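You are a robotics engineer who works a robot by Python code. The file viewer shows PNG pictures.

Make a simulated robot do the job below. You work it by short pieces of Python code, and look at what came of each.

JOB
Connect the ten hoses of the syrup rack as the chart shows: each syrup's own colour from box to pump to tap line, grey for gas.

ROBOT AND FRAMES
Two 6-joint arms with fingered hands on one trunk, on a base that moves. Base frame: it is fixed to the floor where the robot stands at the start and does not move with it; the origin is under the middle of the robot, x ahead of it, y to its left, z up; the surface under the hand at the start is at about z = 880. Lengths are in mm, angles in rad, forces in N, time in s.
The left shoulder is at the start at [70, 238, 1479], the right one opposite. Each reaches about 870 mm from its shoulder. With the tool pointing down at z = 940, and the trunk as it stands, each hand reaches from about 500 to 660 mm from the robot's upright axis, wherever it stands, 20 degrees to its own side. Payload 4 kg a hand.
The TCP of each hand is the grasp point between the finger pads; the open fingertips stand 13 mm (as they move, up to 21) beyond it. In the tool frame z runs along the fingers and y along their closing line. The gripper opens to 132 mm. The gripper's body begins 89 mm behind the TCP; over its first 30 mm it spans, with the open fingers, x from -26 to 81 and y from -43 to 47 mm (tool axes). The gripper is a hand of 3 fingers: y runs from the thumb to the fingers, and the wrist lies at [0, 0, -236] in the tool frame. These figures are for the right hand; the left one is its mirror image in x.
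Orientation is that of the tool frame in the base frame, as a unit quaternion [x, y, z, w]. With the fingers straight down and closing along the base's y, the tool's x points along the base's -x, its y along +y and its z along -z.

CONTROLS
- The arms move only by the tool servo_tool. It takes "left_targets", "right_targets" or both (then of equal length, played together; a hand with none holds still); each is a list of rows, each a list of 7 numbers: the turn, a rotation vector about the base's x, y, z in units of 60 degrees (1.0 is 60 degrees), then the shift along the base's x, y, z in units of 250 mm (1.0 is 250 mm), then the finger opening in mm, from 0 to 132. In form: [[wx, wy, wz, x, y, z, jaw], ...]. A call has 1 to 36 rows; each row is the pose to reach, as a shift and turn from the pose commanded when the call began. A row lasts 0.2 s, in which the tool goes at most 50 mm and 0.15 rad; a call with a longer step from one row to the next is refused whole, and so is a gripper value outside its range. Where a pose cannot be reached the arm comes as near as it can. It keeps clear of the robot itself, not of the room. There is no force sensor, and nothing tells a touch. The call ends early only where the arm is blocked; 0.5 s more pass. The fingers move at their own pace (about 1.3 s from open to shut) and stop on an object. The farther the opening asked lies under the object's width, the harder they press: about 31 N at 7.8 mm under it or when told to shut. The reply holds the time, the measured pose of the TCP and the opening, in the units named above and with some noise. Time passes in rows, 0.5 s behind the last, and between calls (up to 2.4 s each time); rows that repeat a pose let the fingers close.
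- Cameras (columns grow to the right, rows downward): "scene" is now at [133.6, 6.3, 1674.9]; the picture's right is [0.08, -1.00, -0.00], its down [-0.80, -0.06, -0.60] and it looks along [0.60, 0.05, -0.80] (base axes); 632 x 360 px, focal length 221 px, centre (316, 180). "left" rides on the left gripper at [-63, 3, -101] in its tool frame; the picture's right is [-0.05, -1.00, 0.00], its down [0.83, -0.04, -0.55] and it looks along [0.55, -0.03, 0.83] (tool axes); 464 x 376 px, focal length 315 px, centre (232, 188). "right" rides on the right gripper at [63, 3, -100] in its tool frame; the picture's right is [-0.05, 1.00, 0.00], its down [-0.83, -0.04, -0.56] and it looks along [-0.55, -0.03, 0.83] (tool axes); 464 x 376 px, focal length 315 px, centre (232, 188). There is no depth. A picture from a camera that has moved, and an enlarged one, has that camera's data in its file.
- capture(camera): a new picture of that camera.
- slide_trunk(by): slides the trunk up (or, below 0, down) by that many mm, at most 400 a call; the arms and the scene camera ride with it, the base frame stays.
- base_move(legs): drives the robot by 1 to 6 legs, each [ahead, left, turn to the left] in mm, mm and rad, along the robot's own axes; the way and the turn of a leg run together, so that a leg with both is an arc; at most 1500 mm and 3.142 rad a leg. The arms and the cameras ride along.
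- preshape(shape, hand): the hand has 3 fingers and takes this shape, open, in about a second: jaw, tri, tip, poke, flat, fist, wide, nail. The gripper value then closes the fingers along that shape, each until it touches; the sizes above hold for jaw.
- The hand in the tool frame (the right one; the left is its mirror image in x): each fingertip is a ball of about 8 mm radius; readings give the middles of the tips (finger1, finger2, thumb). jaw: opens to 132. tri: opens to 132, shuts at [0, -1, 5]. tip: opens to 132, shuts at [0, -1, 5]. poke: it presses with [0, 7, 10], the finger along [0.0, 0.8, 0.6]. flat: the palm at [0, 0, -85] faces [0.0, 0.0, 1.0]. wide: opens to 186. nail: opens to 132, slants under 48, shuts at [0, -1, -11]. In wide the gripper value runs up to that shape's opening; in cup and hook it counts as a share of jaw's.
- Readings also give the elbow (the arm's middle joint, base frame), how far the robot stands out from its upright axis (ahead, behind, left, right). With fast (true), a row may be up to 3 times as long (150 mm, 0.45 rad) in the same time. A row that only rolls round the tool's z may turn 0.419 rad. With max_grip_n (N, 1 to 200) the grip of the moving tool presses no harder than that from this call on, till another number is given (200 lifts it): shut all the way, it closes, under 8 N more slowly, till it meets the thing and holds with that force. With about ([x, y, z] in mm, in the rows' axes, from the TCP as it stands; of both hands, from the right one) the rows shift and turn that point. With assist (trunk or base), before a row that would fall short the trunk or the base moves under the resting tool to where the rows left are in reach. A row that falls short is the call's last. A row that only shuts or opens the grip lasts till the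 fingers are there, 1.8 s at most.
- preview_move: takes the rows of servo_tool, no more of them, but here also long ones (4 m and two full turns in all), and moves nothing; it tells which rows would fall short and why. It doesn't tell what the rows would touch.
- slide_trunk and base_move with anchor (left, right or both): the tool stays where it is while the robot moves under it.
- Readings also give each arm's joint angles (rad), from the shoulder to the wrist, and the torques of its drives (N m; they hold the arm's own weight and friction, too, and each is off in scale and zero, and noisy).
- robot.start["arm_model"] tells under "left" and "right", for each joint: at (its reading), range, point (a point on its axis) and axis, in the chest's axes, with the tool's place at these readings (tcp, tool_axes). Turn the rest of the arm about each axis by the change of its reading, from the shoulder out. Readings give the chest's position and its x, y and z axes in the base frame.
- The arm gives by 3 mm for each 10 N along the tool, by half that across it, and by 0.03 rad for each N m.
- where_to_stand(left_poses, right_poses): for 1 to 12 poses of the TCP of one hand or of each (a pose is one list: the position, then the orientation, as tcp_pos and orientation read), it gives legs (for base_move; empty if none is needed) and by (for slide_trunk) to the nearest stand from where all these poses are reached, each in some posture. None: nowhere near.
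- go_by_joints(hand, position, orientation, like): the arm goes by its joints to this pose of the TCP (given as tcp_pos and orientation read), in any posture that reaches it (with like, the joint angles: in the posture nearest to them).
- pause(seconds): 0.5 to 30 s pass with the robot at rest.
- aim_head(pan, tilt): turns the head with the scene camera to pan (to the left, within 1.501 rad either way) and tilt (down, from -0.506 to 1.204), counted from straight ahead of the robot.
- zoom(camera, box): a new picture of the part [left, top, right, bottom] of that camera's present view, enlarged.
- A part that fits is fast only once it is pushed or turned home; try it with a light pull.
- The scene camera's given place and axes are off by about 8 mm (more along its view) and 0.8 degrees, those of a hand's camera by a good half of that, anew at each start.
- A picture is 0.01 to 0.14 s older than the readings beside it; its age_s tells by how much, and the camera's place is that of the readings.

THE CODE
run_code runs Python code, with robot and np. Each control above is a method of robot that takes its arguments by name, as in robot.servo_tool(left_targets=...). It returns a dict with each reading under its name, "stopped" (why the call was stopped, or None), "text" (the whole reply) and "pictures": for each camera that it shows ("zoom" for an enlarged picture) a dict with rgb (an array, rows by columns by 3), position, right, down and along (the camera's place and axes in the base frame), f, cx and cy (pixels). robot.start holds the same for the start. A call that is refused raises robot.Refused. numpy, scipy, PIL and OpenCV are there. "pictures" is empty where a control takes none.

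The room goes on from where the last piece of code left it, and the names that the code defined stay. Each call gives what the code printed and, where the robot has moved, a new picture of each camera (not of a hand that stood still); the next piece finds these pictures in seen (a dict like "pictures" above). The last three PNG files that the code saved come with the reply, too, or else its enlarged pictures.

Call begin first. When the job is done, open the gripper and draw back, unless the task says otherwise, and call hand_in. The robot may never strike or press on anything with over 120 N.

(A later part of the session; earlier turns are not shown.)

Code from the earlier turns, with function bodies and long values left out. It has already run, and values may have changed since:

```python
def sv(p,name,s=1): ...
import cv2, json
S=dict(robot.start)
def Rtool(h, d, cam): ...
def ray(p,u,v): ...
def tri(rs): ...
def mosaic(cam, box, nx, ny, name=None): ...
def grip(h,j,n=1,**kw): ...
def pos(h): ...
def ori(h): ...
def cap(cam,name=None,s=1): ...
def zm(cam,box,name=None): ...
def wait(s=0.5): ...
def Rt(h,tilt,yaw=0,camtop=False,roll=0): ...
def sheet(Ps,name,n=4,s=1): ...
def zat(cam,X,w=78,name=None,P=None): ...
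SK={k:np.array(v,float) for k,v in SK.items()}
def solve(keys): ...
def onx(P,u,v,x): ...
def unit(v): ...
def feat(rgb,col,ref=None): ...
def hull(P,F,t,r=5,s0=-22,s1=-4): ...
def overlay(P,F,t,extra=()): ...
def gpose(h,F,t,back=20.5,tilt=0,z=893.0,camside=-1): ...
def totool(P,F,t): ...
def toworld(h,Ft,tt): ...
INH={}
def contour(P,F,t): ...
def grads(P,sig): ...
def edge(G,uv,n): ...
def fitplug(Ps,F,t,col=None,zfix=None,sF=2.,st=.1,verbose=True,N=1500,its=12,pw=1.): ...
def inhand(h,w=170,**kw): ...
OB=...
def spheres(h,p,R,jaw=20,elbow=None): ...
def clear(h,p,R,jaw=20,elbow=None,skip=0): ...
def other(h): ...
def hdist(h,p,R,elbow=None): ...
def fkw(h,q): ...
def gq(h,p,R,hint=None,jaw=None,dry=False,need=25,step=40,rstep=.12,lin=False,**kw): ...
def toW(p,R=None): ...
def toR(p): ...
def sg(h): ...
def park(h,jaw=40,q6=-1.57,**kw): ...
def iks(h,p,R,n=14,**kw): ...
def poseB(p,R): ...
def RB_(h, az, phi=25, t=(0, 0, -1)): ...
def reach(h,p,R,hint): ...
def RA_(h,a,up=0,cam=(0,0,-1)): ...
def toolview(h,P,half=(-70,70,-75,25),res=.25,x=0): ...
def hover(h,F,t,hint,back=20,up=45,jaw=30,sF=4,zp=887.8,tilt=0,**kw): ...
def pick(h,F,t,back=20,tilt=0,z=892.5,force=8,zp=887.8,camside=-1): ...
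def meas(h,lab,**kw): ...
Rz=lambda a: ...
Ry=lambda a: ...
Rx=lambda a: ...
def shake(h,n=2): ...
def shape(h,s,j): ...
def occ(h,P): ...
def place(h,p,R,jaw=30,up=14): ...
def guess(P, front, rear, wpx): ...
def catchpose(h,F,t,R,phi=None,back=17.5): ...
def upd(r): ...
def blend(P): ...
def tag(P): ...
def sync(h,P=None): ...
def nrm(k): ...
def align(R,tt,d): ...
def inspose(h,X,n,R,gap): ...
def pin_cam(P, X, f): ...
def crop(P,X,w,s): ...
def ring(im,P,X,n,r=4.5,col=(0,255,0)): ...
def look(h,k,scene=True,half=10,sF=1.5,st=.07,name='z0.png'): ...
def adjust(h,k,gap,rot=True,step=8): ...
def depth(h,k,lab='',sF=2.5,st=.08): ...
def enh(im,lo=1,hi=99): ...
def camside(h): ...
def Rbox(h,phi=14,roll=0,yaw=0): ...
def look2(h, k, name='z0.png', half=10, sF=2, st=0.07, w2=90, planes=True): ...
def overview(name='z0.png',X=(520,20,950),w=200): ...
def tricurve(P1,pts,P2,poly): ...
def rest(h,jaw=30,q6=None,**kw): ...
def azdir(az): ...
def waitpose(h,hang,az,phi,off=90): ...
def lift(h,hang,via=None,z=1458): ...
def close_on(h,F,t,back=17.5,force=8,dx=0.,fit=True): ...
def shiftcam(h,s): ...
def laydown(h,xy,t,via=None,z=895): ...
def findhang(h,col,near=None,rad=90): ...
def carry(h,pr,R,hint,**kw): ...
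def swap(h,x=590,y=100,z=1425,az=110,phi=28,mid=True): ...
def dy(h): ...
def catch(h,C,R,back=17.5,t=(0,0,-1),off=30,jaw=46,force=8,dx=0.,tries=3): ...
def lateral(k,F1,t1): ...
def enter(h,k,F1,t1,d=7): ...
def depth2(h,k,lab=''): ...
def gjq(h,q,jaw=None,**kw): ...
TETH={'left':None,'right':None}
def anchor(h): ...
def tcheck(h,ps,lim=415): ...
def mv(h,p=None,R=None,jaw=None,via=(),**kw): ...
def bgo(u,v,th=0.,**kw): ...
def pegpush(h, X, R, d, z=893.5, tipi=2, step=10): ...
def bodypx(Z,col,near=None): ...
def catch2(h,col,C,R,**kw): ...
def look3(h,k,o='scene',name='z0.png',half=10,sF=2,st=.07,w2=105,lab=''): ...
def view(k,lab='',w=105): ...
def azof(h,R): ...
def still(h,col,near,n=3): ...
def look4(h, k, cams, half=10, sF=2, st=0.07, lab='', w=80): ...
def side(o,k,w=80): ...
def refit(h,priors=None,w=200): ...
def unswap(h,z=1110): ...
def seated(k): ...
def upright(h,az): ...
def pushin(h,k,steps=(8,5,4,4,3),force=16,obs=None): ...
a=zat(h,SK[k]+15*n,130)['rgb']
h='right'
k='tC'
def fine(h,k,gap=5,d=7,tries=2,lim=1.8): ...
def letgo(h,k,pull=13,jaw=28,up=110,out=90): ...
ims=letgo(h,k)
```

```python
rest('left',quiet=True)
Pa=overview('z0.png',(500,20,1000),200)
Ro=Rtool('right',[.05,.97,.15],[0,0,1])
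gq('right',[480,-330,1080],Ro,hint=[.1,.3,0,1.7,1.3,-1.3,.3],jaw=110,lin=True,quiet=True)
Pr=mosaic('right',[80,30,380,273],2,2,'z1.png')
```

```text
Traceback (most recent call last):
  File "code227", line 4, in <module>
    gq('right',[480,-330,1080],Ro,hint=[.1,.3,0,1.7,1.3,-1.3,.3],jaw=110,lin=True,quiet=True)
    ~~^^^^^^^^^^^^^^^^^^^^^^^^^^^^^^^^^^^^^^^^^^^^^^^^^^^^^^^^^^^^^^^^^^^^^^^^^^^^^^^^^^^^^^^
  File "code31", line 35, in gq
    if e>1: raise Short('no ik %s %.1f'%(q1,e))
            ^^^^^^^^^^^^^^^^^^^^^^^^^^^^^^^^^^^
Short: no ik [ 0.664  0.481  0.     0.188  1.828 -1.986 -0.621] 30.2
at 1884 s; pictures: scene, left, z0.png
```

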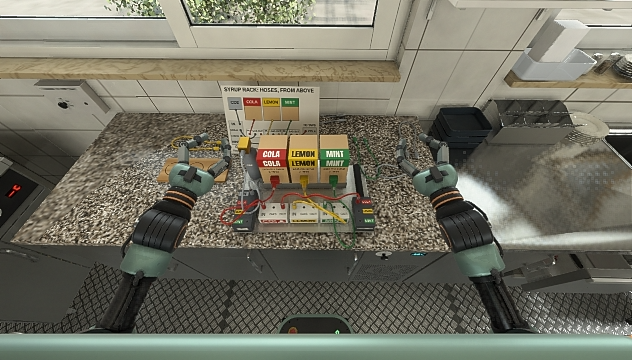

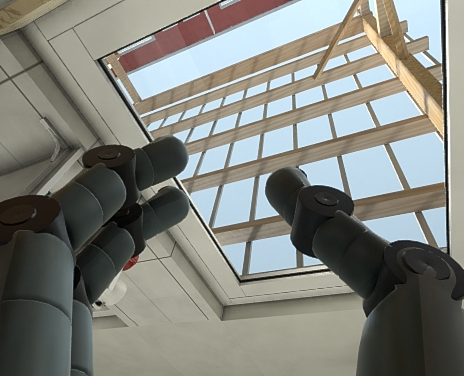

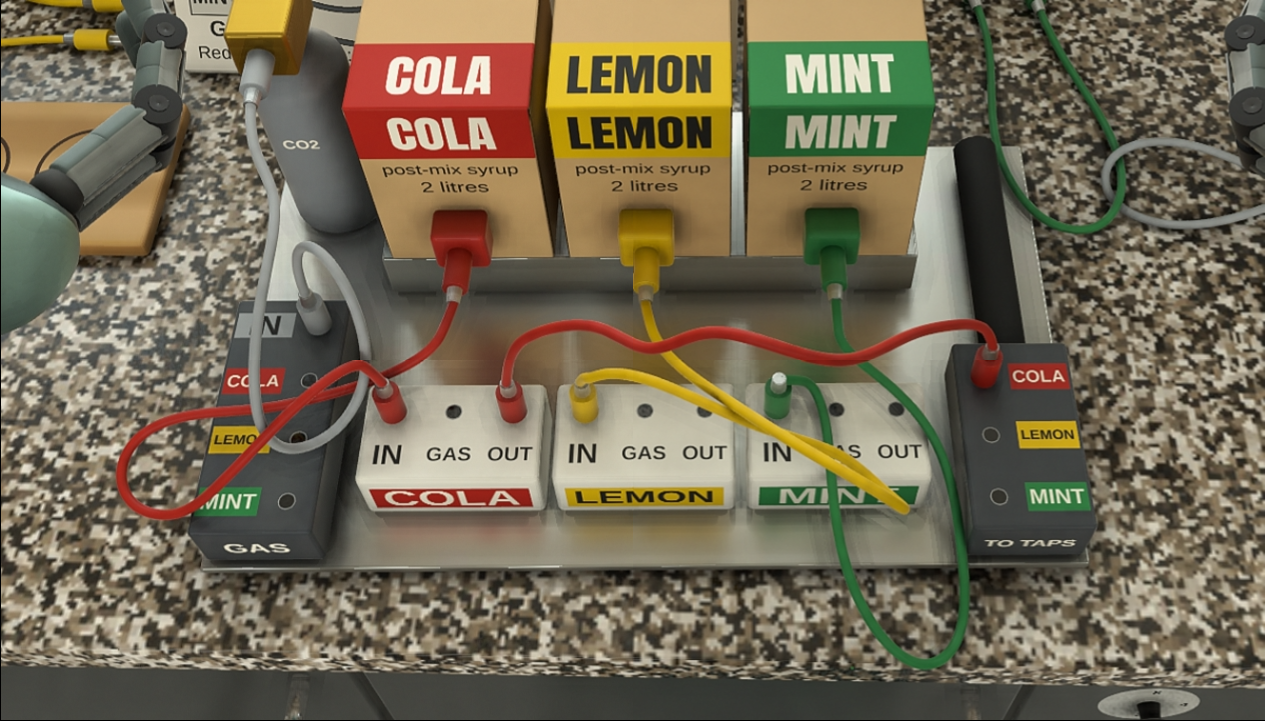

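```python
bgo(0,-290,0)
gq('right',[500,-330,1110],Ro,hint=[.1,.3,0,1.7,1.3,-1.3,.3],jaw=110,lin=True,quiet=True)
Pr=mosaic('right',[80,10,380,253],2,2,'z1.png')
```

```text
base [   0.569 -288.816   -0.003]
at 1894 s; pictures: scene, right, left, z1.png
```

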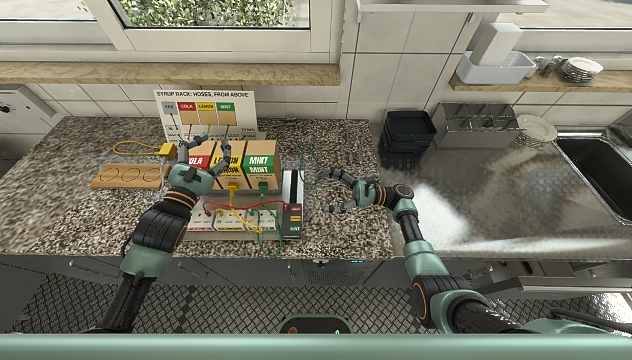

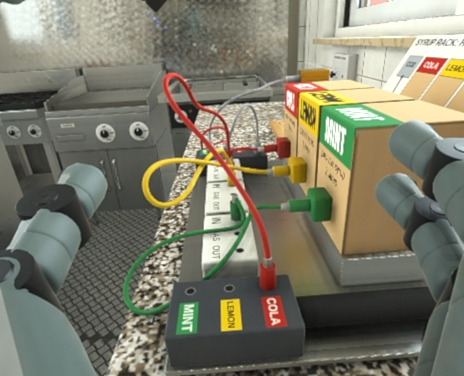

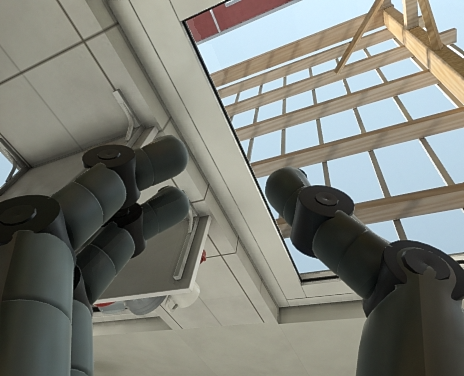

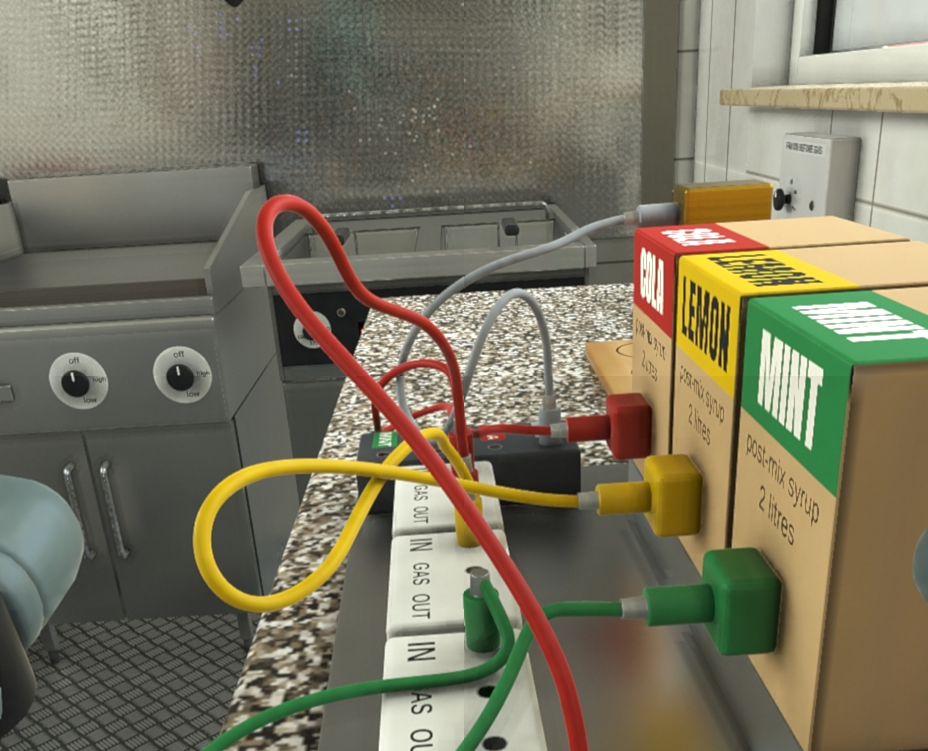

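```python
T=tricurve(Pa,[(530,338),(590,325),(650,348),(720,332),(780,345),(840,357),(900,337),(960,325)],Pr,[(462,430),(450,360),(420,320),(365,297),(335,250),(305,210),(280,203),(265,230),(290,295),(360,380),(450,485),(520,590),(570,690)])
Rl=Rt('left',40,0,False)
p0=np.array([365,-70,1085.])
gq('left',p0+[10,0,90],Rl,hint=[-.2,0,0,2,0,-1,-1.57],jaw=0,quiet=True)
mv('left',p0,Rl,step=25,quiet=True)
mv('left',[592,-65,1062],Rl,via=[([500,-65,1095],Rl,None)],step=20,quiet=True)
a=cap('right')['rgb']; wait(1)
mv('left',[520,-65,1190],Rl,via=[([575,-65,1110],Rl,None)],step=12,quiet=True); wait(1)
sheet([a,cap('right')['rgb']],'z0.png',2)
```

```text
(530, 338) [ 480.642   69.373 1057.302] 0.11
(590, 325) [ 497.126   40.309 1042.231] 0.35
(650, 348) [ 437.189    2.512 1120.205] 0.11
(720, 332) [ 466.765  -29.632 1085.652] 0.02
(780, 345) [ 435.8    -57.675 1125.242] 0.02
(840, 357) [ 456.06   -89.11  1079.101] 0.01
(900, 337) [ 440.482 -113.338 1124.27 ] 0.0
(960, 325) [ 482.996 -152.974 1065.07 ] 0.01
Traceback (most recent call last):
  File "code229", line 4, in <module>
    gq('left',p0+[10,0,90],Rl,hint=[-.2,0,0,2,0,-1,-1.57],jaw=0,quiet=True)
    ~~^^^^^^^^^^^^^^^^^^^^^^^^^^^^^^^^^^^^^^^^^^^^^^^^^^^^^^^^^^^^^^^^^^^^^
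  File "code31", line 35, in gq
    if e>1: raise Short('no ik %s %.1f'%(q1,e))
            ^^^^^^^^^^^^^^^^^^^^^^^^^^^^^^^^^^^
Short: no ik [-0.257 -0.401  0.     2.513 -0.312 -1.612 -1.889] 53.2
at 1894 s; pictures: none, as the robot has not moved
```

```python
mv('right',pos('right')+[40,0,0],quiet=True)
bgo(-110,-289,0)
p0=np.array([385,-70,1085.])
gq('left',p0+[0,0,90],Rl,hint=[-.2,0,0,2,0,-1,-1.57],jaw=0,quiet=True)
mv('left',p0,Rl,step=25,quiet=True)
mv('left',[592,-65,1062],Rl,via=[([500,-65,1095],Rl,None)],step=20,quiet=True)
a=cap('right')['rgb']; wait(1)
mv('left',[520,-65,1190],Rl,via=[([575,-65,1110],Rl,None)],step=12,quiet=True); wait(1)
sheet([a,cap('right')['rgb']],'z0.png',2)
```

```text
base [-110.268 -292.663    0.   ]
at 1912 s; pictures: scene, right, left, z0.png
```

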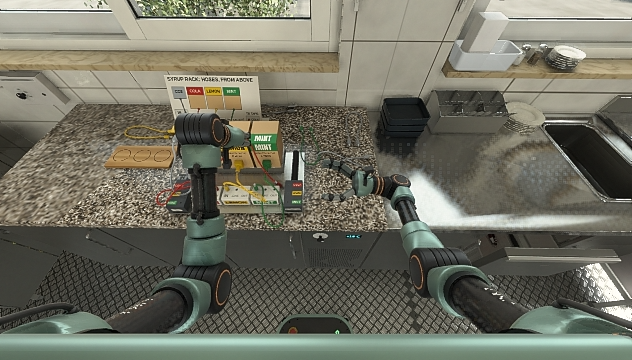

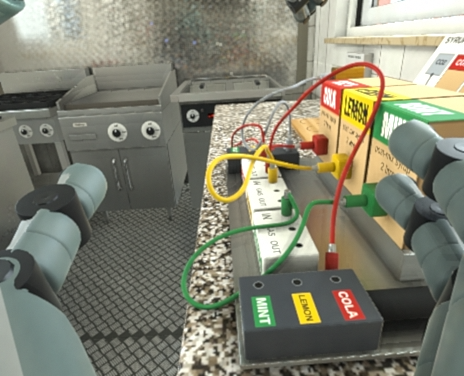

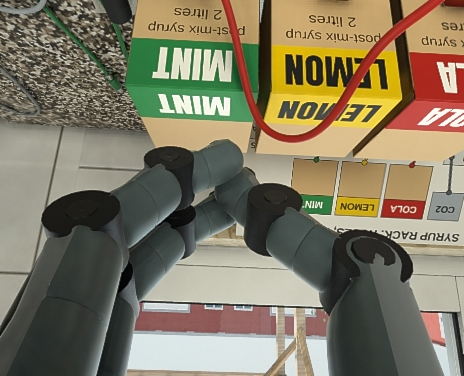

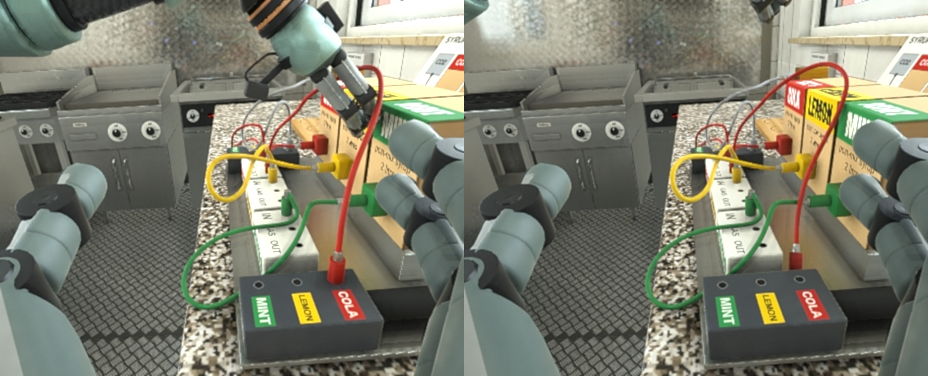

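```python
mv('left',[400,60,1180],Rt('left',60,0,False),step=35,quiet=True)
Ps=overview('z0.png',(480,-50,990),110); Pr=zm('right',[190,120,350,250]); sv(Pr,'z1.png')
```

```text
at 1913 s; pictures: scene, left, z0.png, z1.png
```

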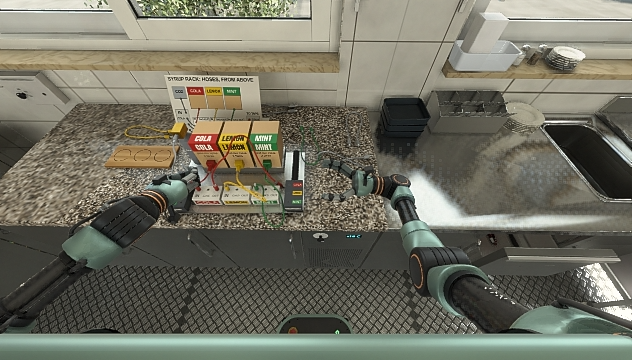

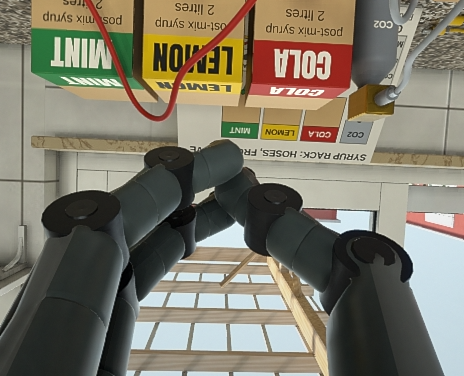

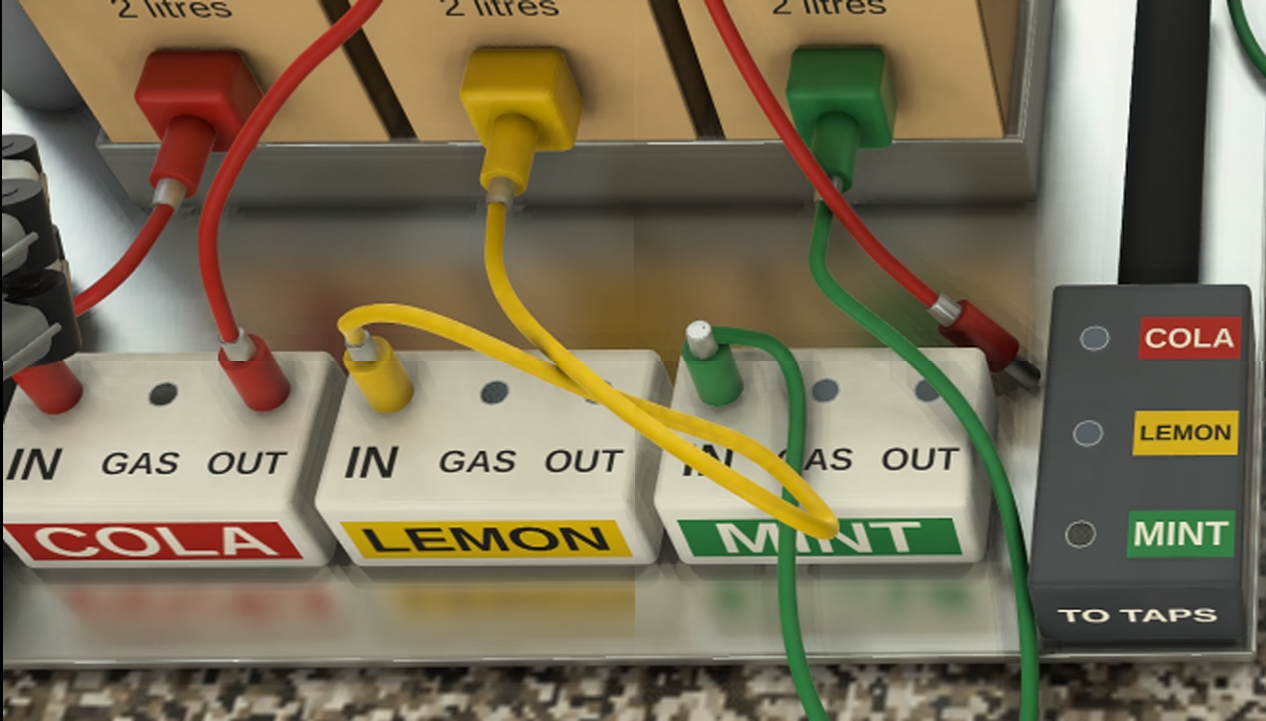

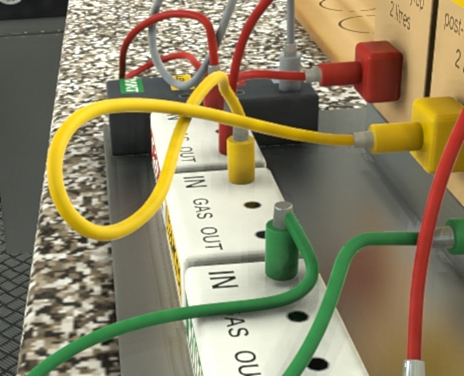

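```python
Ps=overview('z0.png',(560,-40,1020),130); Pr=mosaic('right',[220,40,420,300],1,2,'z1.png')
Z=zat('scene',SK['Cout']+[0,0,15],105); sheet([enh(crop(Z,SK['Cout']+[0,0,15],80,5)['rgb']),enh(zat('right',SK['Cout']+[0,0,15],80)['rgb'])],'z2.png',2); print(Pr['rgb'].shape)
```

```text
(603, 463, 3)
at 1913 s; pictures: z0.png, z1.png, z2.png
```

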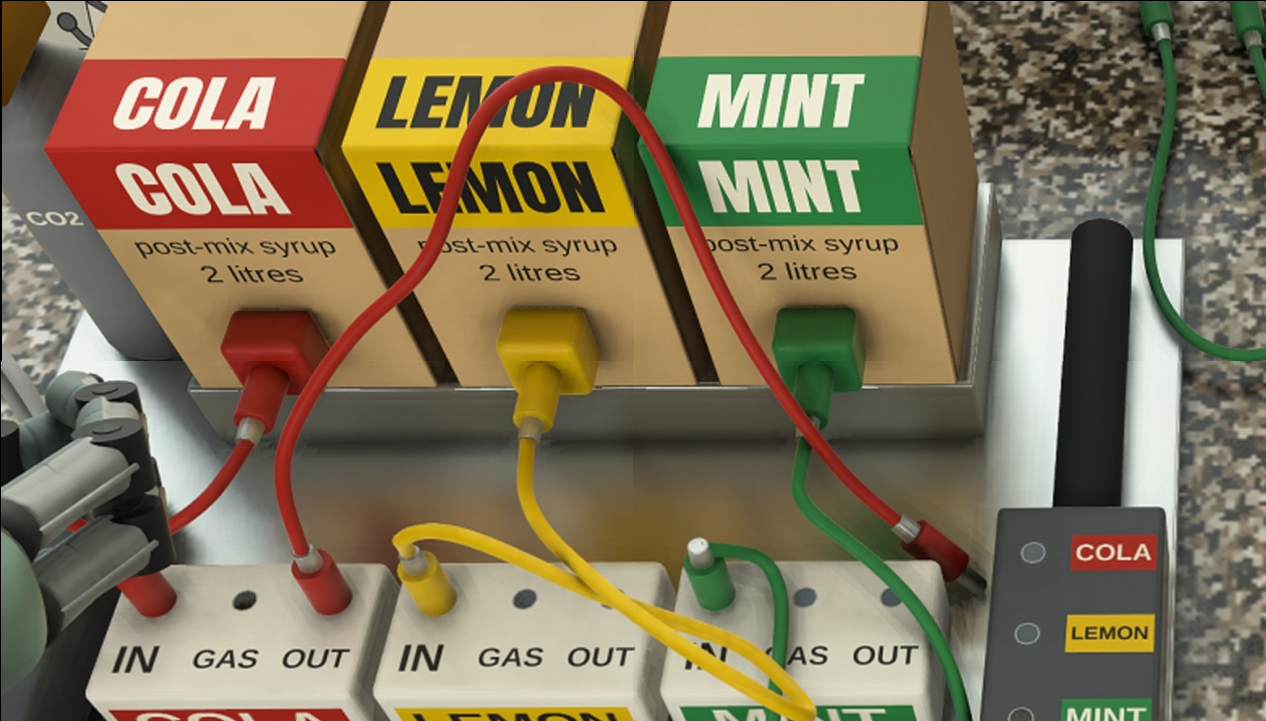

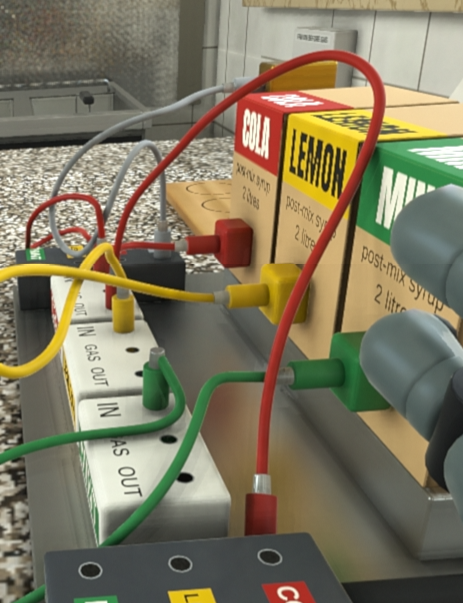

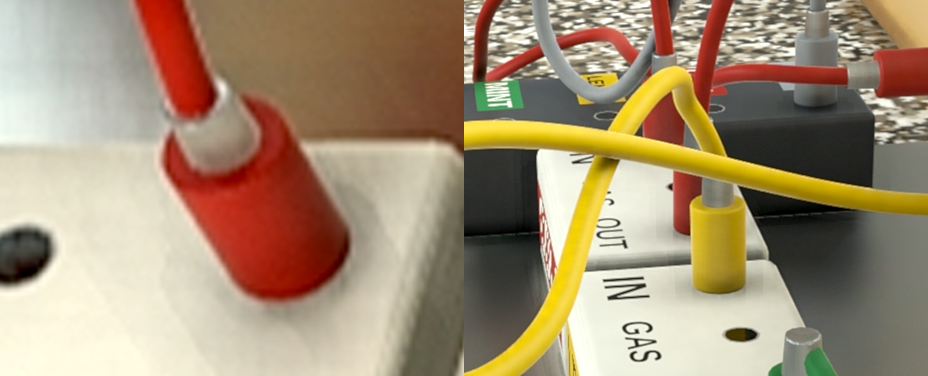

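```python
T1=tricurve(Ps,[(942,558),(905,527),(830,450),(760,350),(700,240),(650,135),(610,88)],Pr,[(261,520),(262,480),(270,390),(295,300),(335,220),(370,150),(380,100),(365,65),(335,53)])
T2=tricurve(Ps,[(560,72),(500,98),(460,170),(420,270),(330,360),(285,470)],Pr,[(365,65),(335,53),(290,65),(240,97),(180,150),(135,200),(118,250)])
TT=np.vstack([T1[1:],T2,[SK['Cout']+[0,0,36]]]); print(np.cumsum(np.linalg.norm(np.diff(TT,axis=0),axis=1)))
```

```text
(942, 558) [ 538.264 -148.486  916.155] 2.43
(905, 527) [ 544.462 -133.98   926.627] 0.12
(830, 450) [ 553.698 -108.704  969.204] 0.0
(760, 350) [ 572.041  -86.122 1011.633] 0.16
(700, 240) [ 597.349  -66.745 1049.067] 0.1
(650, 135) [ 616.617  -53.427 1087.509] 0.08
(610, 88) [ 613.68   -45.981 1115.105] 0.03
(560, 72) [ 619.073  -27.19  1118.244] 0.05
(500, 98) [ 601.726   -9.556 1121.847] 0.06
(460, 170) [ 577.33     3.606 1109.796] 0.02
(420, 270) [ 550.921   20.495 1085.014] 0.02
(330, 360) [ 534.222   61.196 1053.362] 0.01
(285, 470) [ 513.292   88.753 1011.803] 0.15
[ 50.368 101.813 150.979 195.995 224.728 244.529 269.526 299.752 339.712 393.909 447.988 492.15 ]
at 1913 s; pictures: none, as the robot has not moved
```

```python
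OB.pop('p_tC',None); OB.pop('f_tC',None)
mv('right',pos('right')+[0,-140,0],step=45,quiet=True)
mv('left',[400,40,1230],step=45,quiet=True)
bgo(-20,-150,0)
gq('right',[490,-350,1010],RB_('right',-106,32),hint=[.3,0,0,1.4,.5,-1.5,-2.7],jaw=46,lin=True,quiet=True)
shape('left','nail',46)
d=unit([.25,-.62,-.74]); Rl=Rtool('left',d,[.42,-.7,.58]); G=np.array([546,33,1075.])
pl=G+28*d-Rl.apply([0,0,0]); print(pl,clear('left',pl,Rl,46))
gq('left',pl-80*d,Rl,hint=[.3,0,0,1.5,.6,-1.5,.3],lin=True); a=cap('left')['rgb']
mv('left',pl-35*d,Rl,step=15,quiet=True)
sheet([a,cap('left')['rgb']],'z0.png',2)
```

```text
base [ -19.739 -146.548    0.001] 
[ 553.019   15.592 1054.223] (5.8, 'boxes', 4)
left [ 532.643   65.806 1113.9  ] q [ 0.297  0.386  0.     1.642  1.059 -1.583  0.672] gap 44.0
at 1936 s; pictures: scene, right, left, z0.png
```

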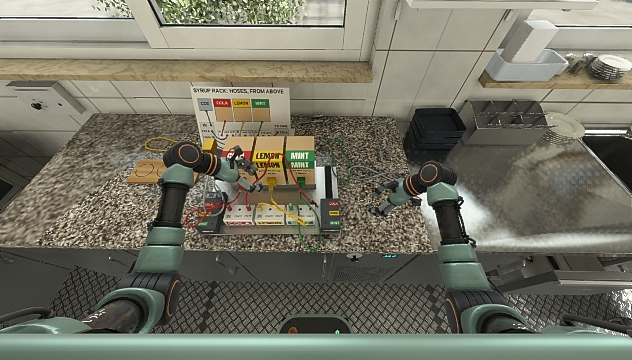

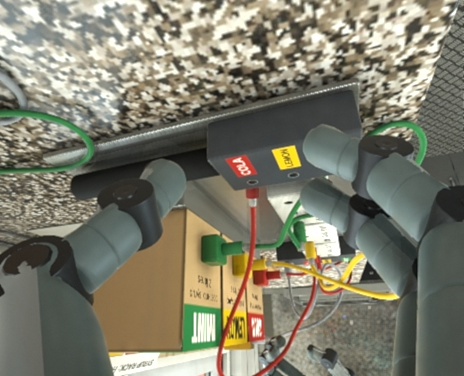

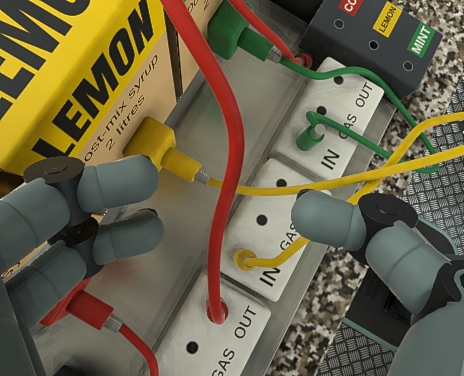

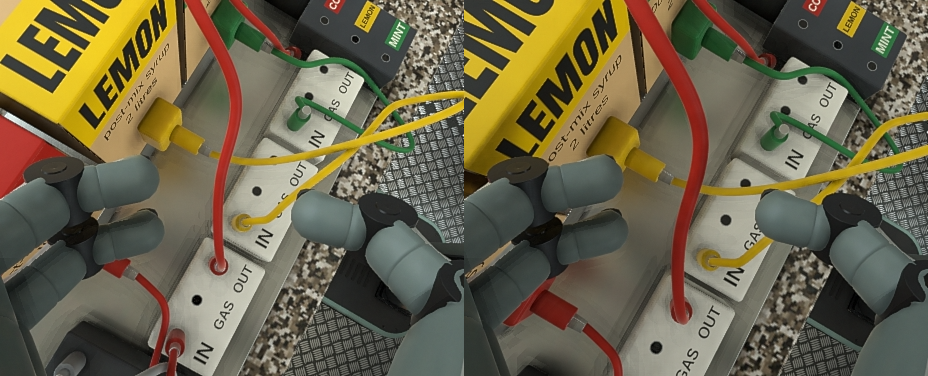

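```python
mv('left',pl+[-7,-3,0],Rl,step=12,quiet=True); grip('left',0,2,max_grip_n=10); print(S['left_finger_gap'],S['left_fingertips']); a=cap('left')['rgb']
t0=np.array(S['left_joint torques'])
mv('left',[535,-40,1115],Rl,step=12,quiet=True); b=cap('left')['rgb']; print(np.round(np.array(S['left_joint torques'])-t0,1))
sheet([a,b,cap('right')['rgb']],'z0.png',3); overview('z1.png',(540,-60,1050),160);
```

```text
0.0 [[-11.8, 2.8, -11.5], [12.3, 1.6, -12.4], [-0.2, -6.7, -13.4]]
[ 0.3 -1.6  0.3 -0.   0.   0.1 -0. ]
at 1946 s; pictures: scene, left, z0.png, z1.png
```

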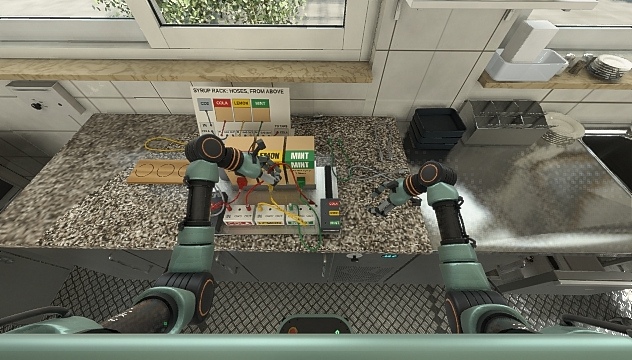

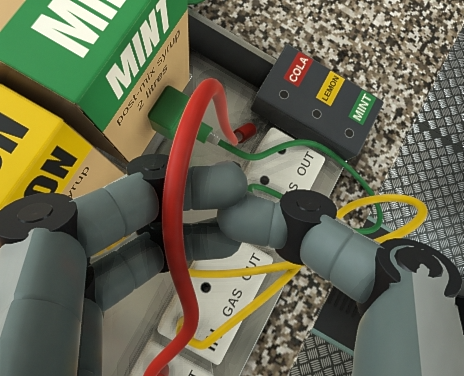

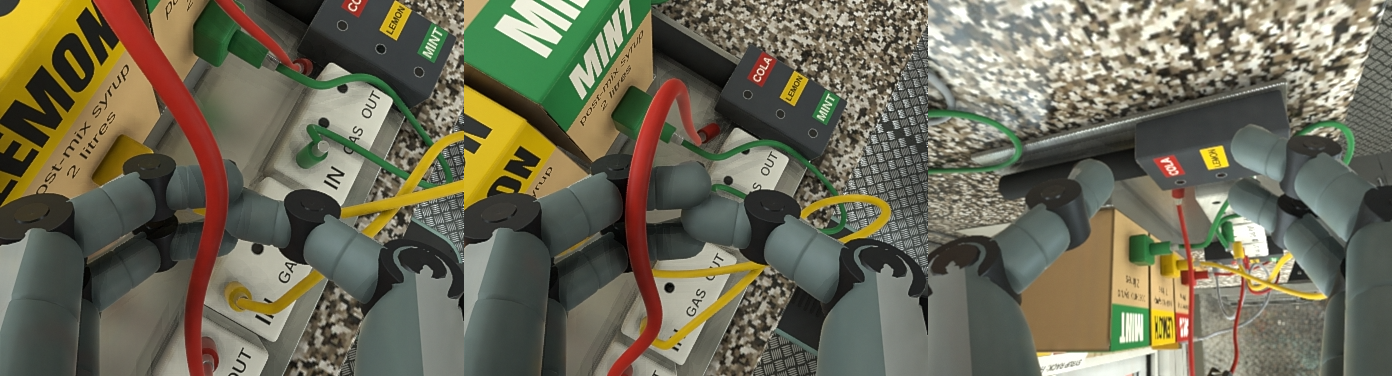

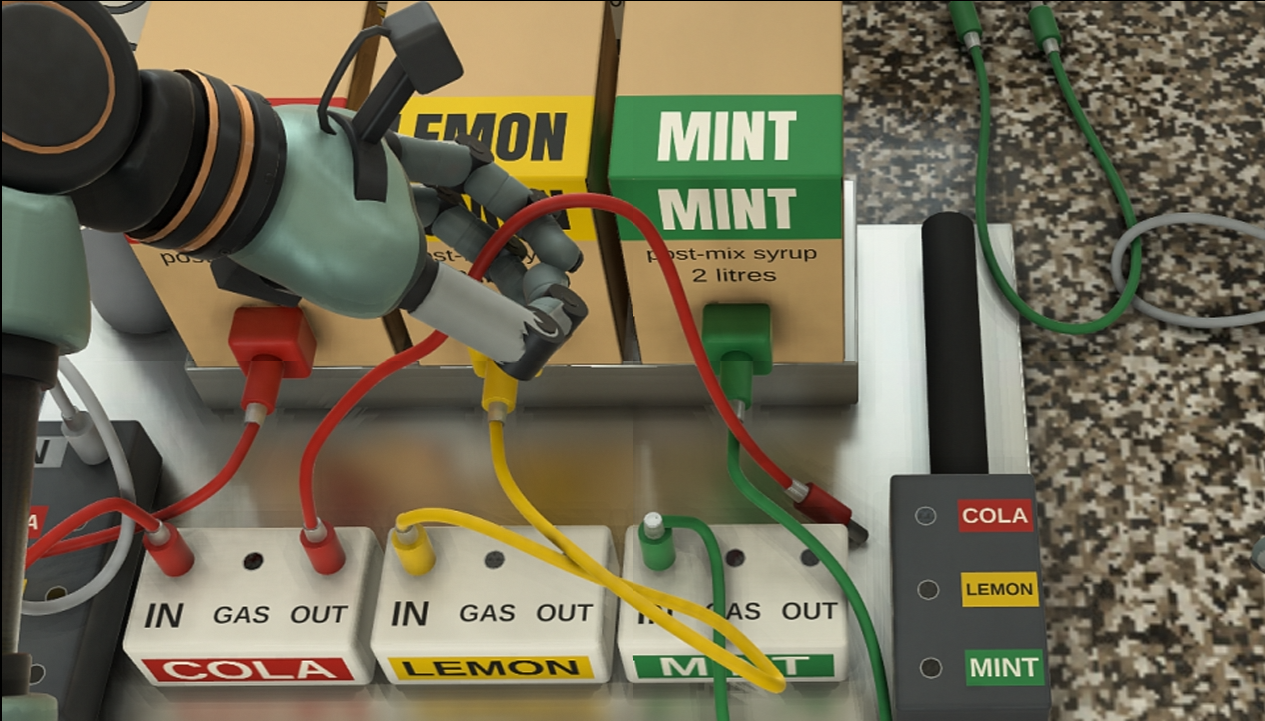

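```python
R2=Rtool('left',[.1,-.78,-.6],[.1,-.6,.78]); ims=[]
for p in ([560,-85,1145],[555,-120,1160]):
    mv('left',p,R2,step=10,rstep=.07,quiet=True); ims+=[cap('left')['rgb'],cap('right')['rgb']]; print(np.round(np.array(S['left_joint torques'])-t0,1),np.linalg.norm(pos('left')-SK['Cout']-[0,0,36]))
sheet(ims,'z0.png',2,.8); overview('z1.png',(540,-80,1050),160);
```

```text
[ 5.8 -6.4  0.1  2.2  1.7  1.  -0. ] 255.5235104542204
[ 3.7 -6.3  0.1  1.   0.7  0.3  0. ] 295.24894644416673
at 1957 s; pictures: scene, left, z0.png, z1.png
```

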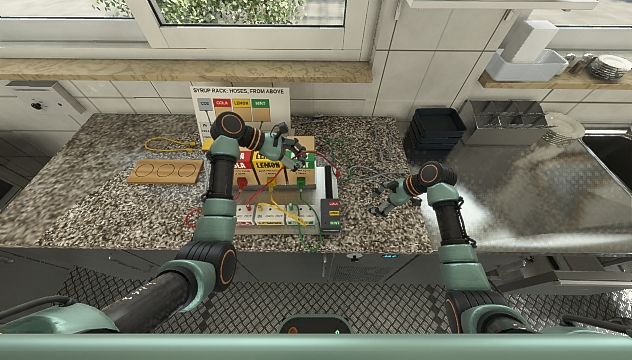

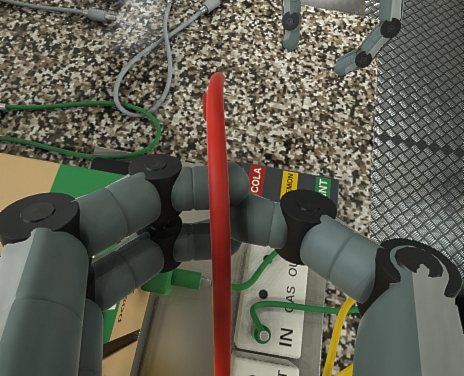

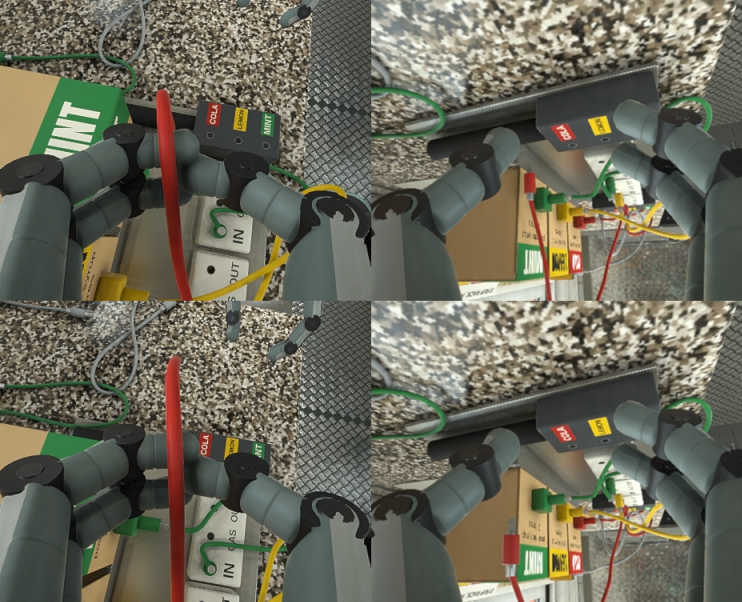

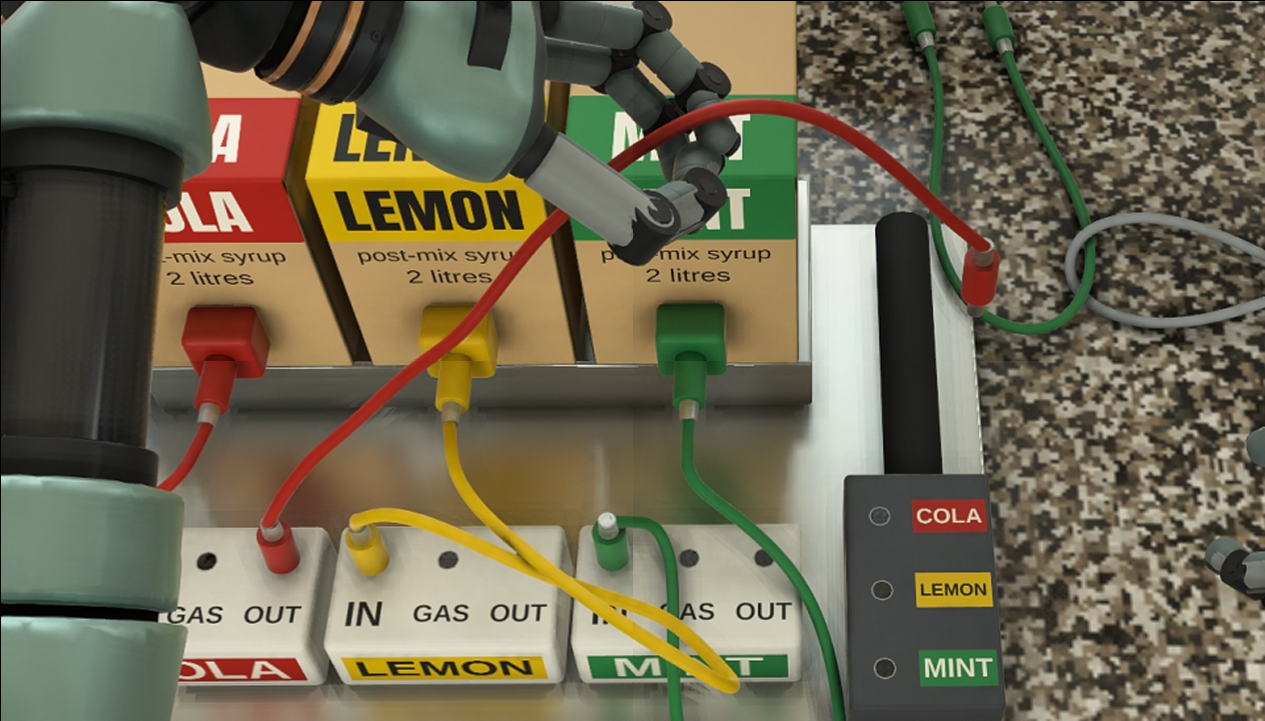

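```python
mv('left',[520,-115,1120],R2,step=10,quiet=True); wait(1)
P=cap('right'); Ps=cap('scene'); Zs=zat('scene',[535,-220,1030],105,P=Ps); a,w=bodypx(Zs,'red',(316,180,120)); Zh=zat('right',[535,-220,1030],250,P=P); b,w2=bodypx(Zh,'red')
C,e=tri([ray(Zs,*a),ray(Zh,*b)]); print(C,e,w,w2)
import builtins
def findhang(h,col,near=None,rad=90):
    P=sync(h); m=(feat(P['rgb'],col)>.5).astype(np.uint8); m=cv2.morphologyEx(m,cv2.MORPH_CLOSE,np.ones((3,3),np.uint8))
    D=cv2.distanceTransform(m,cv2.DIST_L2,5)
    for k in range(14):
        r=D.max()
        if r<3: break
        ys,xs=np.nonzero(D>r*.85)
        y,x=np.unravel_index(D.argmax(),D.shape); kk=np.hypot(ys-y,xs-x)<2*r; x,y=xs[kk].mean()+.5,ys[kk].mean()+.5
        C=guess(P,(x,y),(x,y),2*r+.5)
        if near is None or (np.linalg.norm(C[:2]-near[:2])<rad and (915<C[2]<1050 if near[2]==0 else abs(C[2]-near[2])<30)):
            print('hang px',round(x),round(y),'w',round(float(2*r),1),'->',C); return C,P
        cv2.circle(D,(int(x),int(y)),int(3*r)+2,0,-1)
    print('no hanging plug found'); return None,P
sheet([cv2.resize(Zs['rgb'],(660,376)),np.pad(Zh['rgb'],((0,0),(0,196),(0,0)))],'z1.png',2)
if max(e)<3: catch2('right','red',C,RB_('right',-106,34))
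```

```text
[ 532.12  -182.674  970.126] [2.91, 2.91] 24.768997 31.968998
hang px 237 206 w 30.0 -> [ 539.339 -181.752  971.741]
hang px 258 174 w 38.0 -> [ 533.681 -184.316  971.57 ]
plug F [ 537.898 -179.873  959.621] t [ 0.005  0.015 -1.   ] score 40.8
 move [ 2.112 10.899  1.034] t in tool [ 0.546 -0.001  0.838]
plug F [ 535.657 -177.983  959.033] t [-0.016 -0.018 -1.   ] score 39.1
 move [-2.326  2.48  -1.092] t in tool [0.577 0.011 0.817]
plug F [ 535.489 -180.272  958.568] t [-0.015 -0.048 -0.999] score 42.7
 move [ 0.86  -0.799  0.131] t in tool [0.6   0.001 0.8  ]
 try 0 dx 0.0 dy 2.6 7.1 [[12.3, 12.6, 5.9], [-12.1, 10.0, 3.9], [-0.5, -11.5, 4.4]]
right in hand [ 7.681  0.671 19.296] [ 0.429 -0.146  0.891] world [ 539.227 -177.665  960.099] [ 0.182  0.097 -0.979] score 31.5
at 1986 s; pictures: scene, right, left, z1.png, z0.png
```

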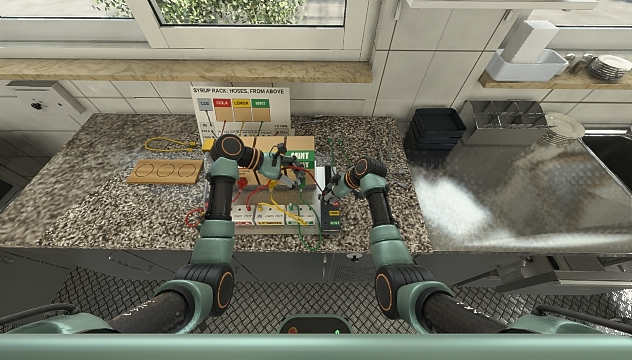

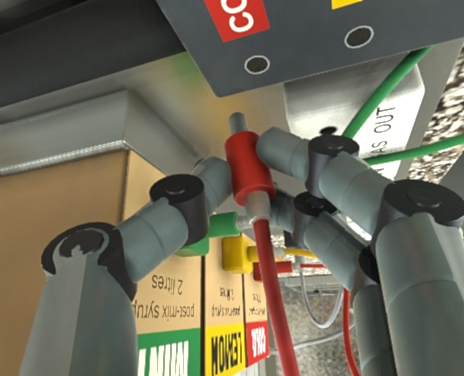

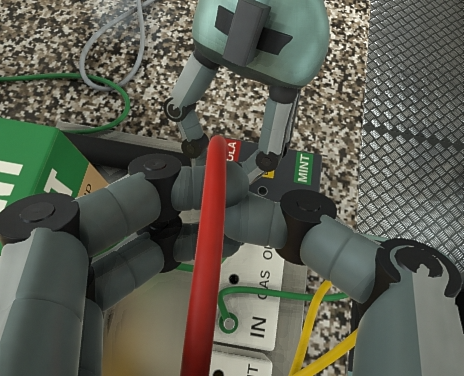

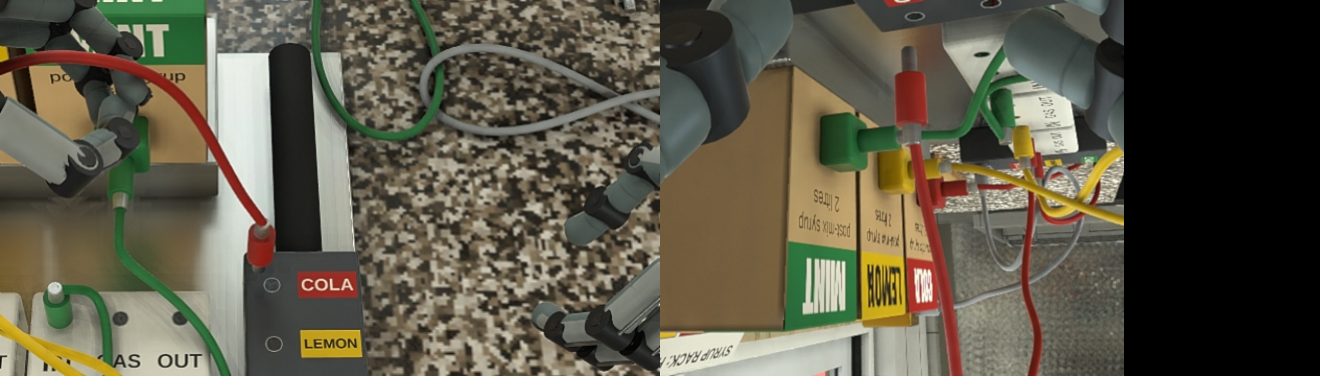

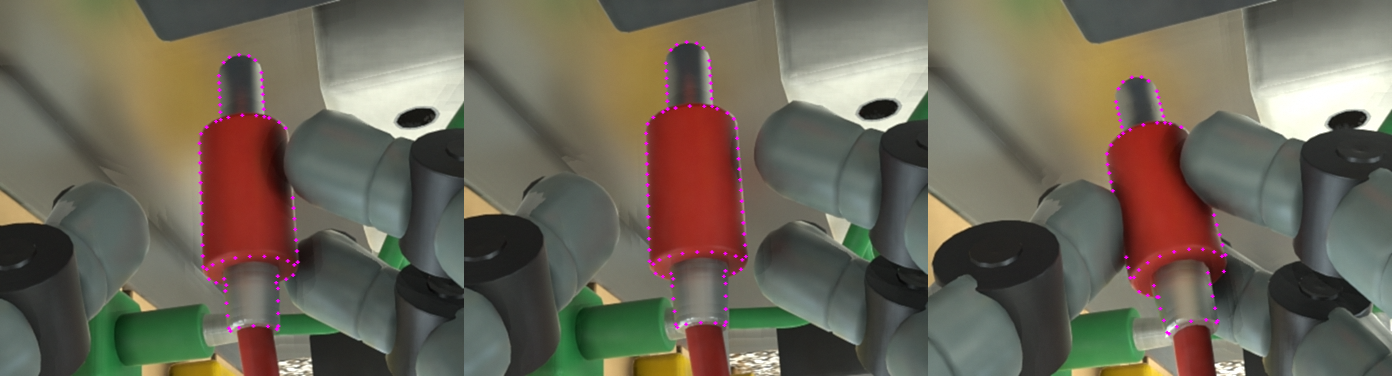

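```python
h='right';k='tC'
R=align(ori(h),INH[h][1],[0,0,-1]); p,R=inspose(h,SK[k],nrm(k),R,11)
mv(h,p,R,step=10,rstep=.08)
err,t1=look(h,k,scene=False,sF=1.5,st=.1)
fine(h,k)
```

```text
right [ 533.618 -188.914  976.6  ] q [ 0.463 -0.19   0.     1.124  0.293 -1.553 -2.735] gap 7.0
hole (array([-1.555,  0.599,  0.   ]), np.float64(4.44), 72) 
right in hand [ 7.801  0.637 19.037] [ 0.421 -0.124  0.899] score 29.4 | tip-hole [ 1.94   0.844 11.699] tilt [-0.019  0.01   0.   ]
hole (array([-1.221,  0.278,  0.   ]), np.float64(4.45), 56) 
right in hand [ 7.92   0.458 18.598] [ 0.418 -0.143  0.897] score 28.6 | tip-hole [-0.335 -0.097  4.406] tilt [ 0.018 -0.002  0.   ]
entered front face above socket 12.4 lateral [0.142 1.034 0.   ] tilt [0.013 0.034 0.001] in hand [ 7.344  1.141 17.588] score 28.8 7.2 [[12.1, 13.2, 5.0], [-12.5, 8.1, 5.2], [-0.5, -11.5, 4.4]] tcp [ 532.483 -187.868  959.606]
[10.89, -1.22, 0.44, 4.25, -0.44, 0.17, -0.05]
1.3000000000000003 5.1 1998.4
at 2002 s; pictures: scene, right, z0.png
```

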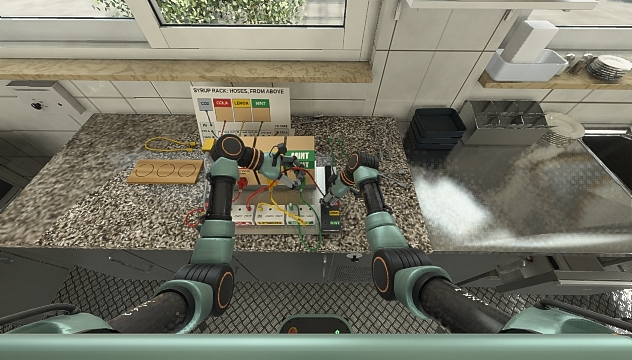

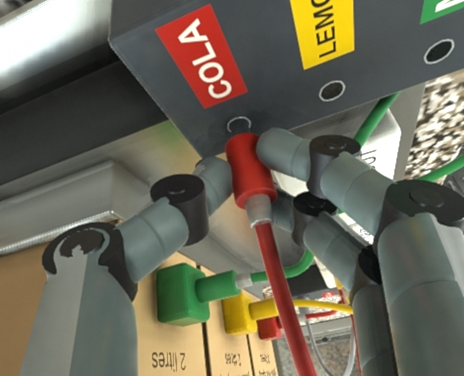

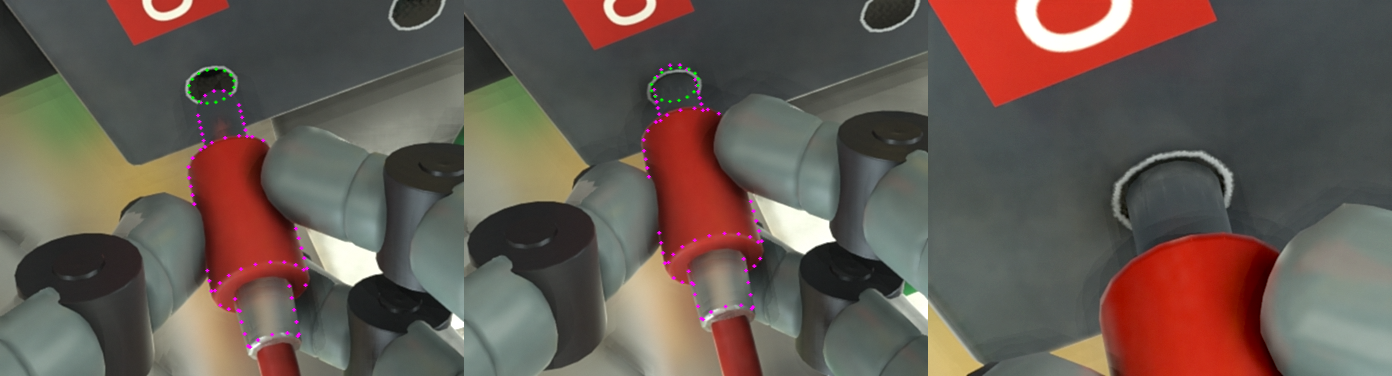

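```python
n=nrm(k); mv(h,pos(h)-n*8,step=3,quiet=True); grip(h,20,2,max_grip_n=10); mv(h,pos(h)+n*6+[0,1,0],step=3,quiet=True); grip(h,0,3,max_grip_n=16)
INH[h]=(INH[h][0]+5*INH[h][1],INH[h][1]); a=depth(h,k,'regrip'); print(dy(h))
ims=pushin(h,k,(5,4,3,3,3),force=0); ims=[a]+ims[1:]+[depth(h,k,'end')]; sheet(ims,'z0.png',4,.8)
```

```text
regrip front face above socket 7.2 lateral [-0.066  1.847  0.   ] tilt [ 0.032 -0.01   0.001] in hand [ 7.082  1.018 18.606] score 26.5 5.5 [[12.6, 14.0, 5.9], [-11.9, 10.6, 4.5], [0.4, -11.4, 4.1]] tcp [ 532.044 -187.619  955.282]
3.4000000000000004
cmd 5 moved 0.5 dtau [-2.7  1.8 -2.8] dy 2.0 5.6
cmd 9 moved 1.9 dtau [-4.6  2.4 -4.2] dy 3.3 6.1
cmd 12 moved 3.9 dtau [-6.3  2.8 -5.2] dy 5.1 6.6
cmd 15 moved 4.9 dtau [-7.1  3.  -5.8] dy 5.1 7.4
cmd 18 moved 7.3 dtau [-9.4  3.  -6.3] dy 6.9 8.0
end front face above socket 4.1 lateral [-0.641  1.446  0.   ] tilt [ 0.023 -0.061  0.002] in hand [ 6.882  2.965 14.68 ] score 22.9 8.0 [[12.1, 15.2, 3.9], [-11.7, 8.3, 4.0], [0.6, -8.8, 3.2]] tcp [ 533.23  -187.097  948.316]
at 2022 s; pictures: scene, right, z0.png
```

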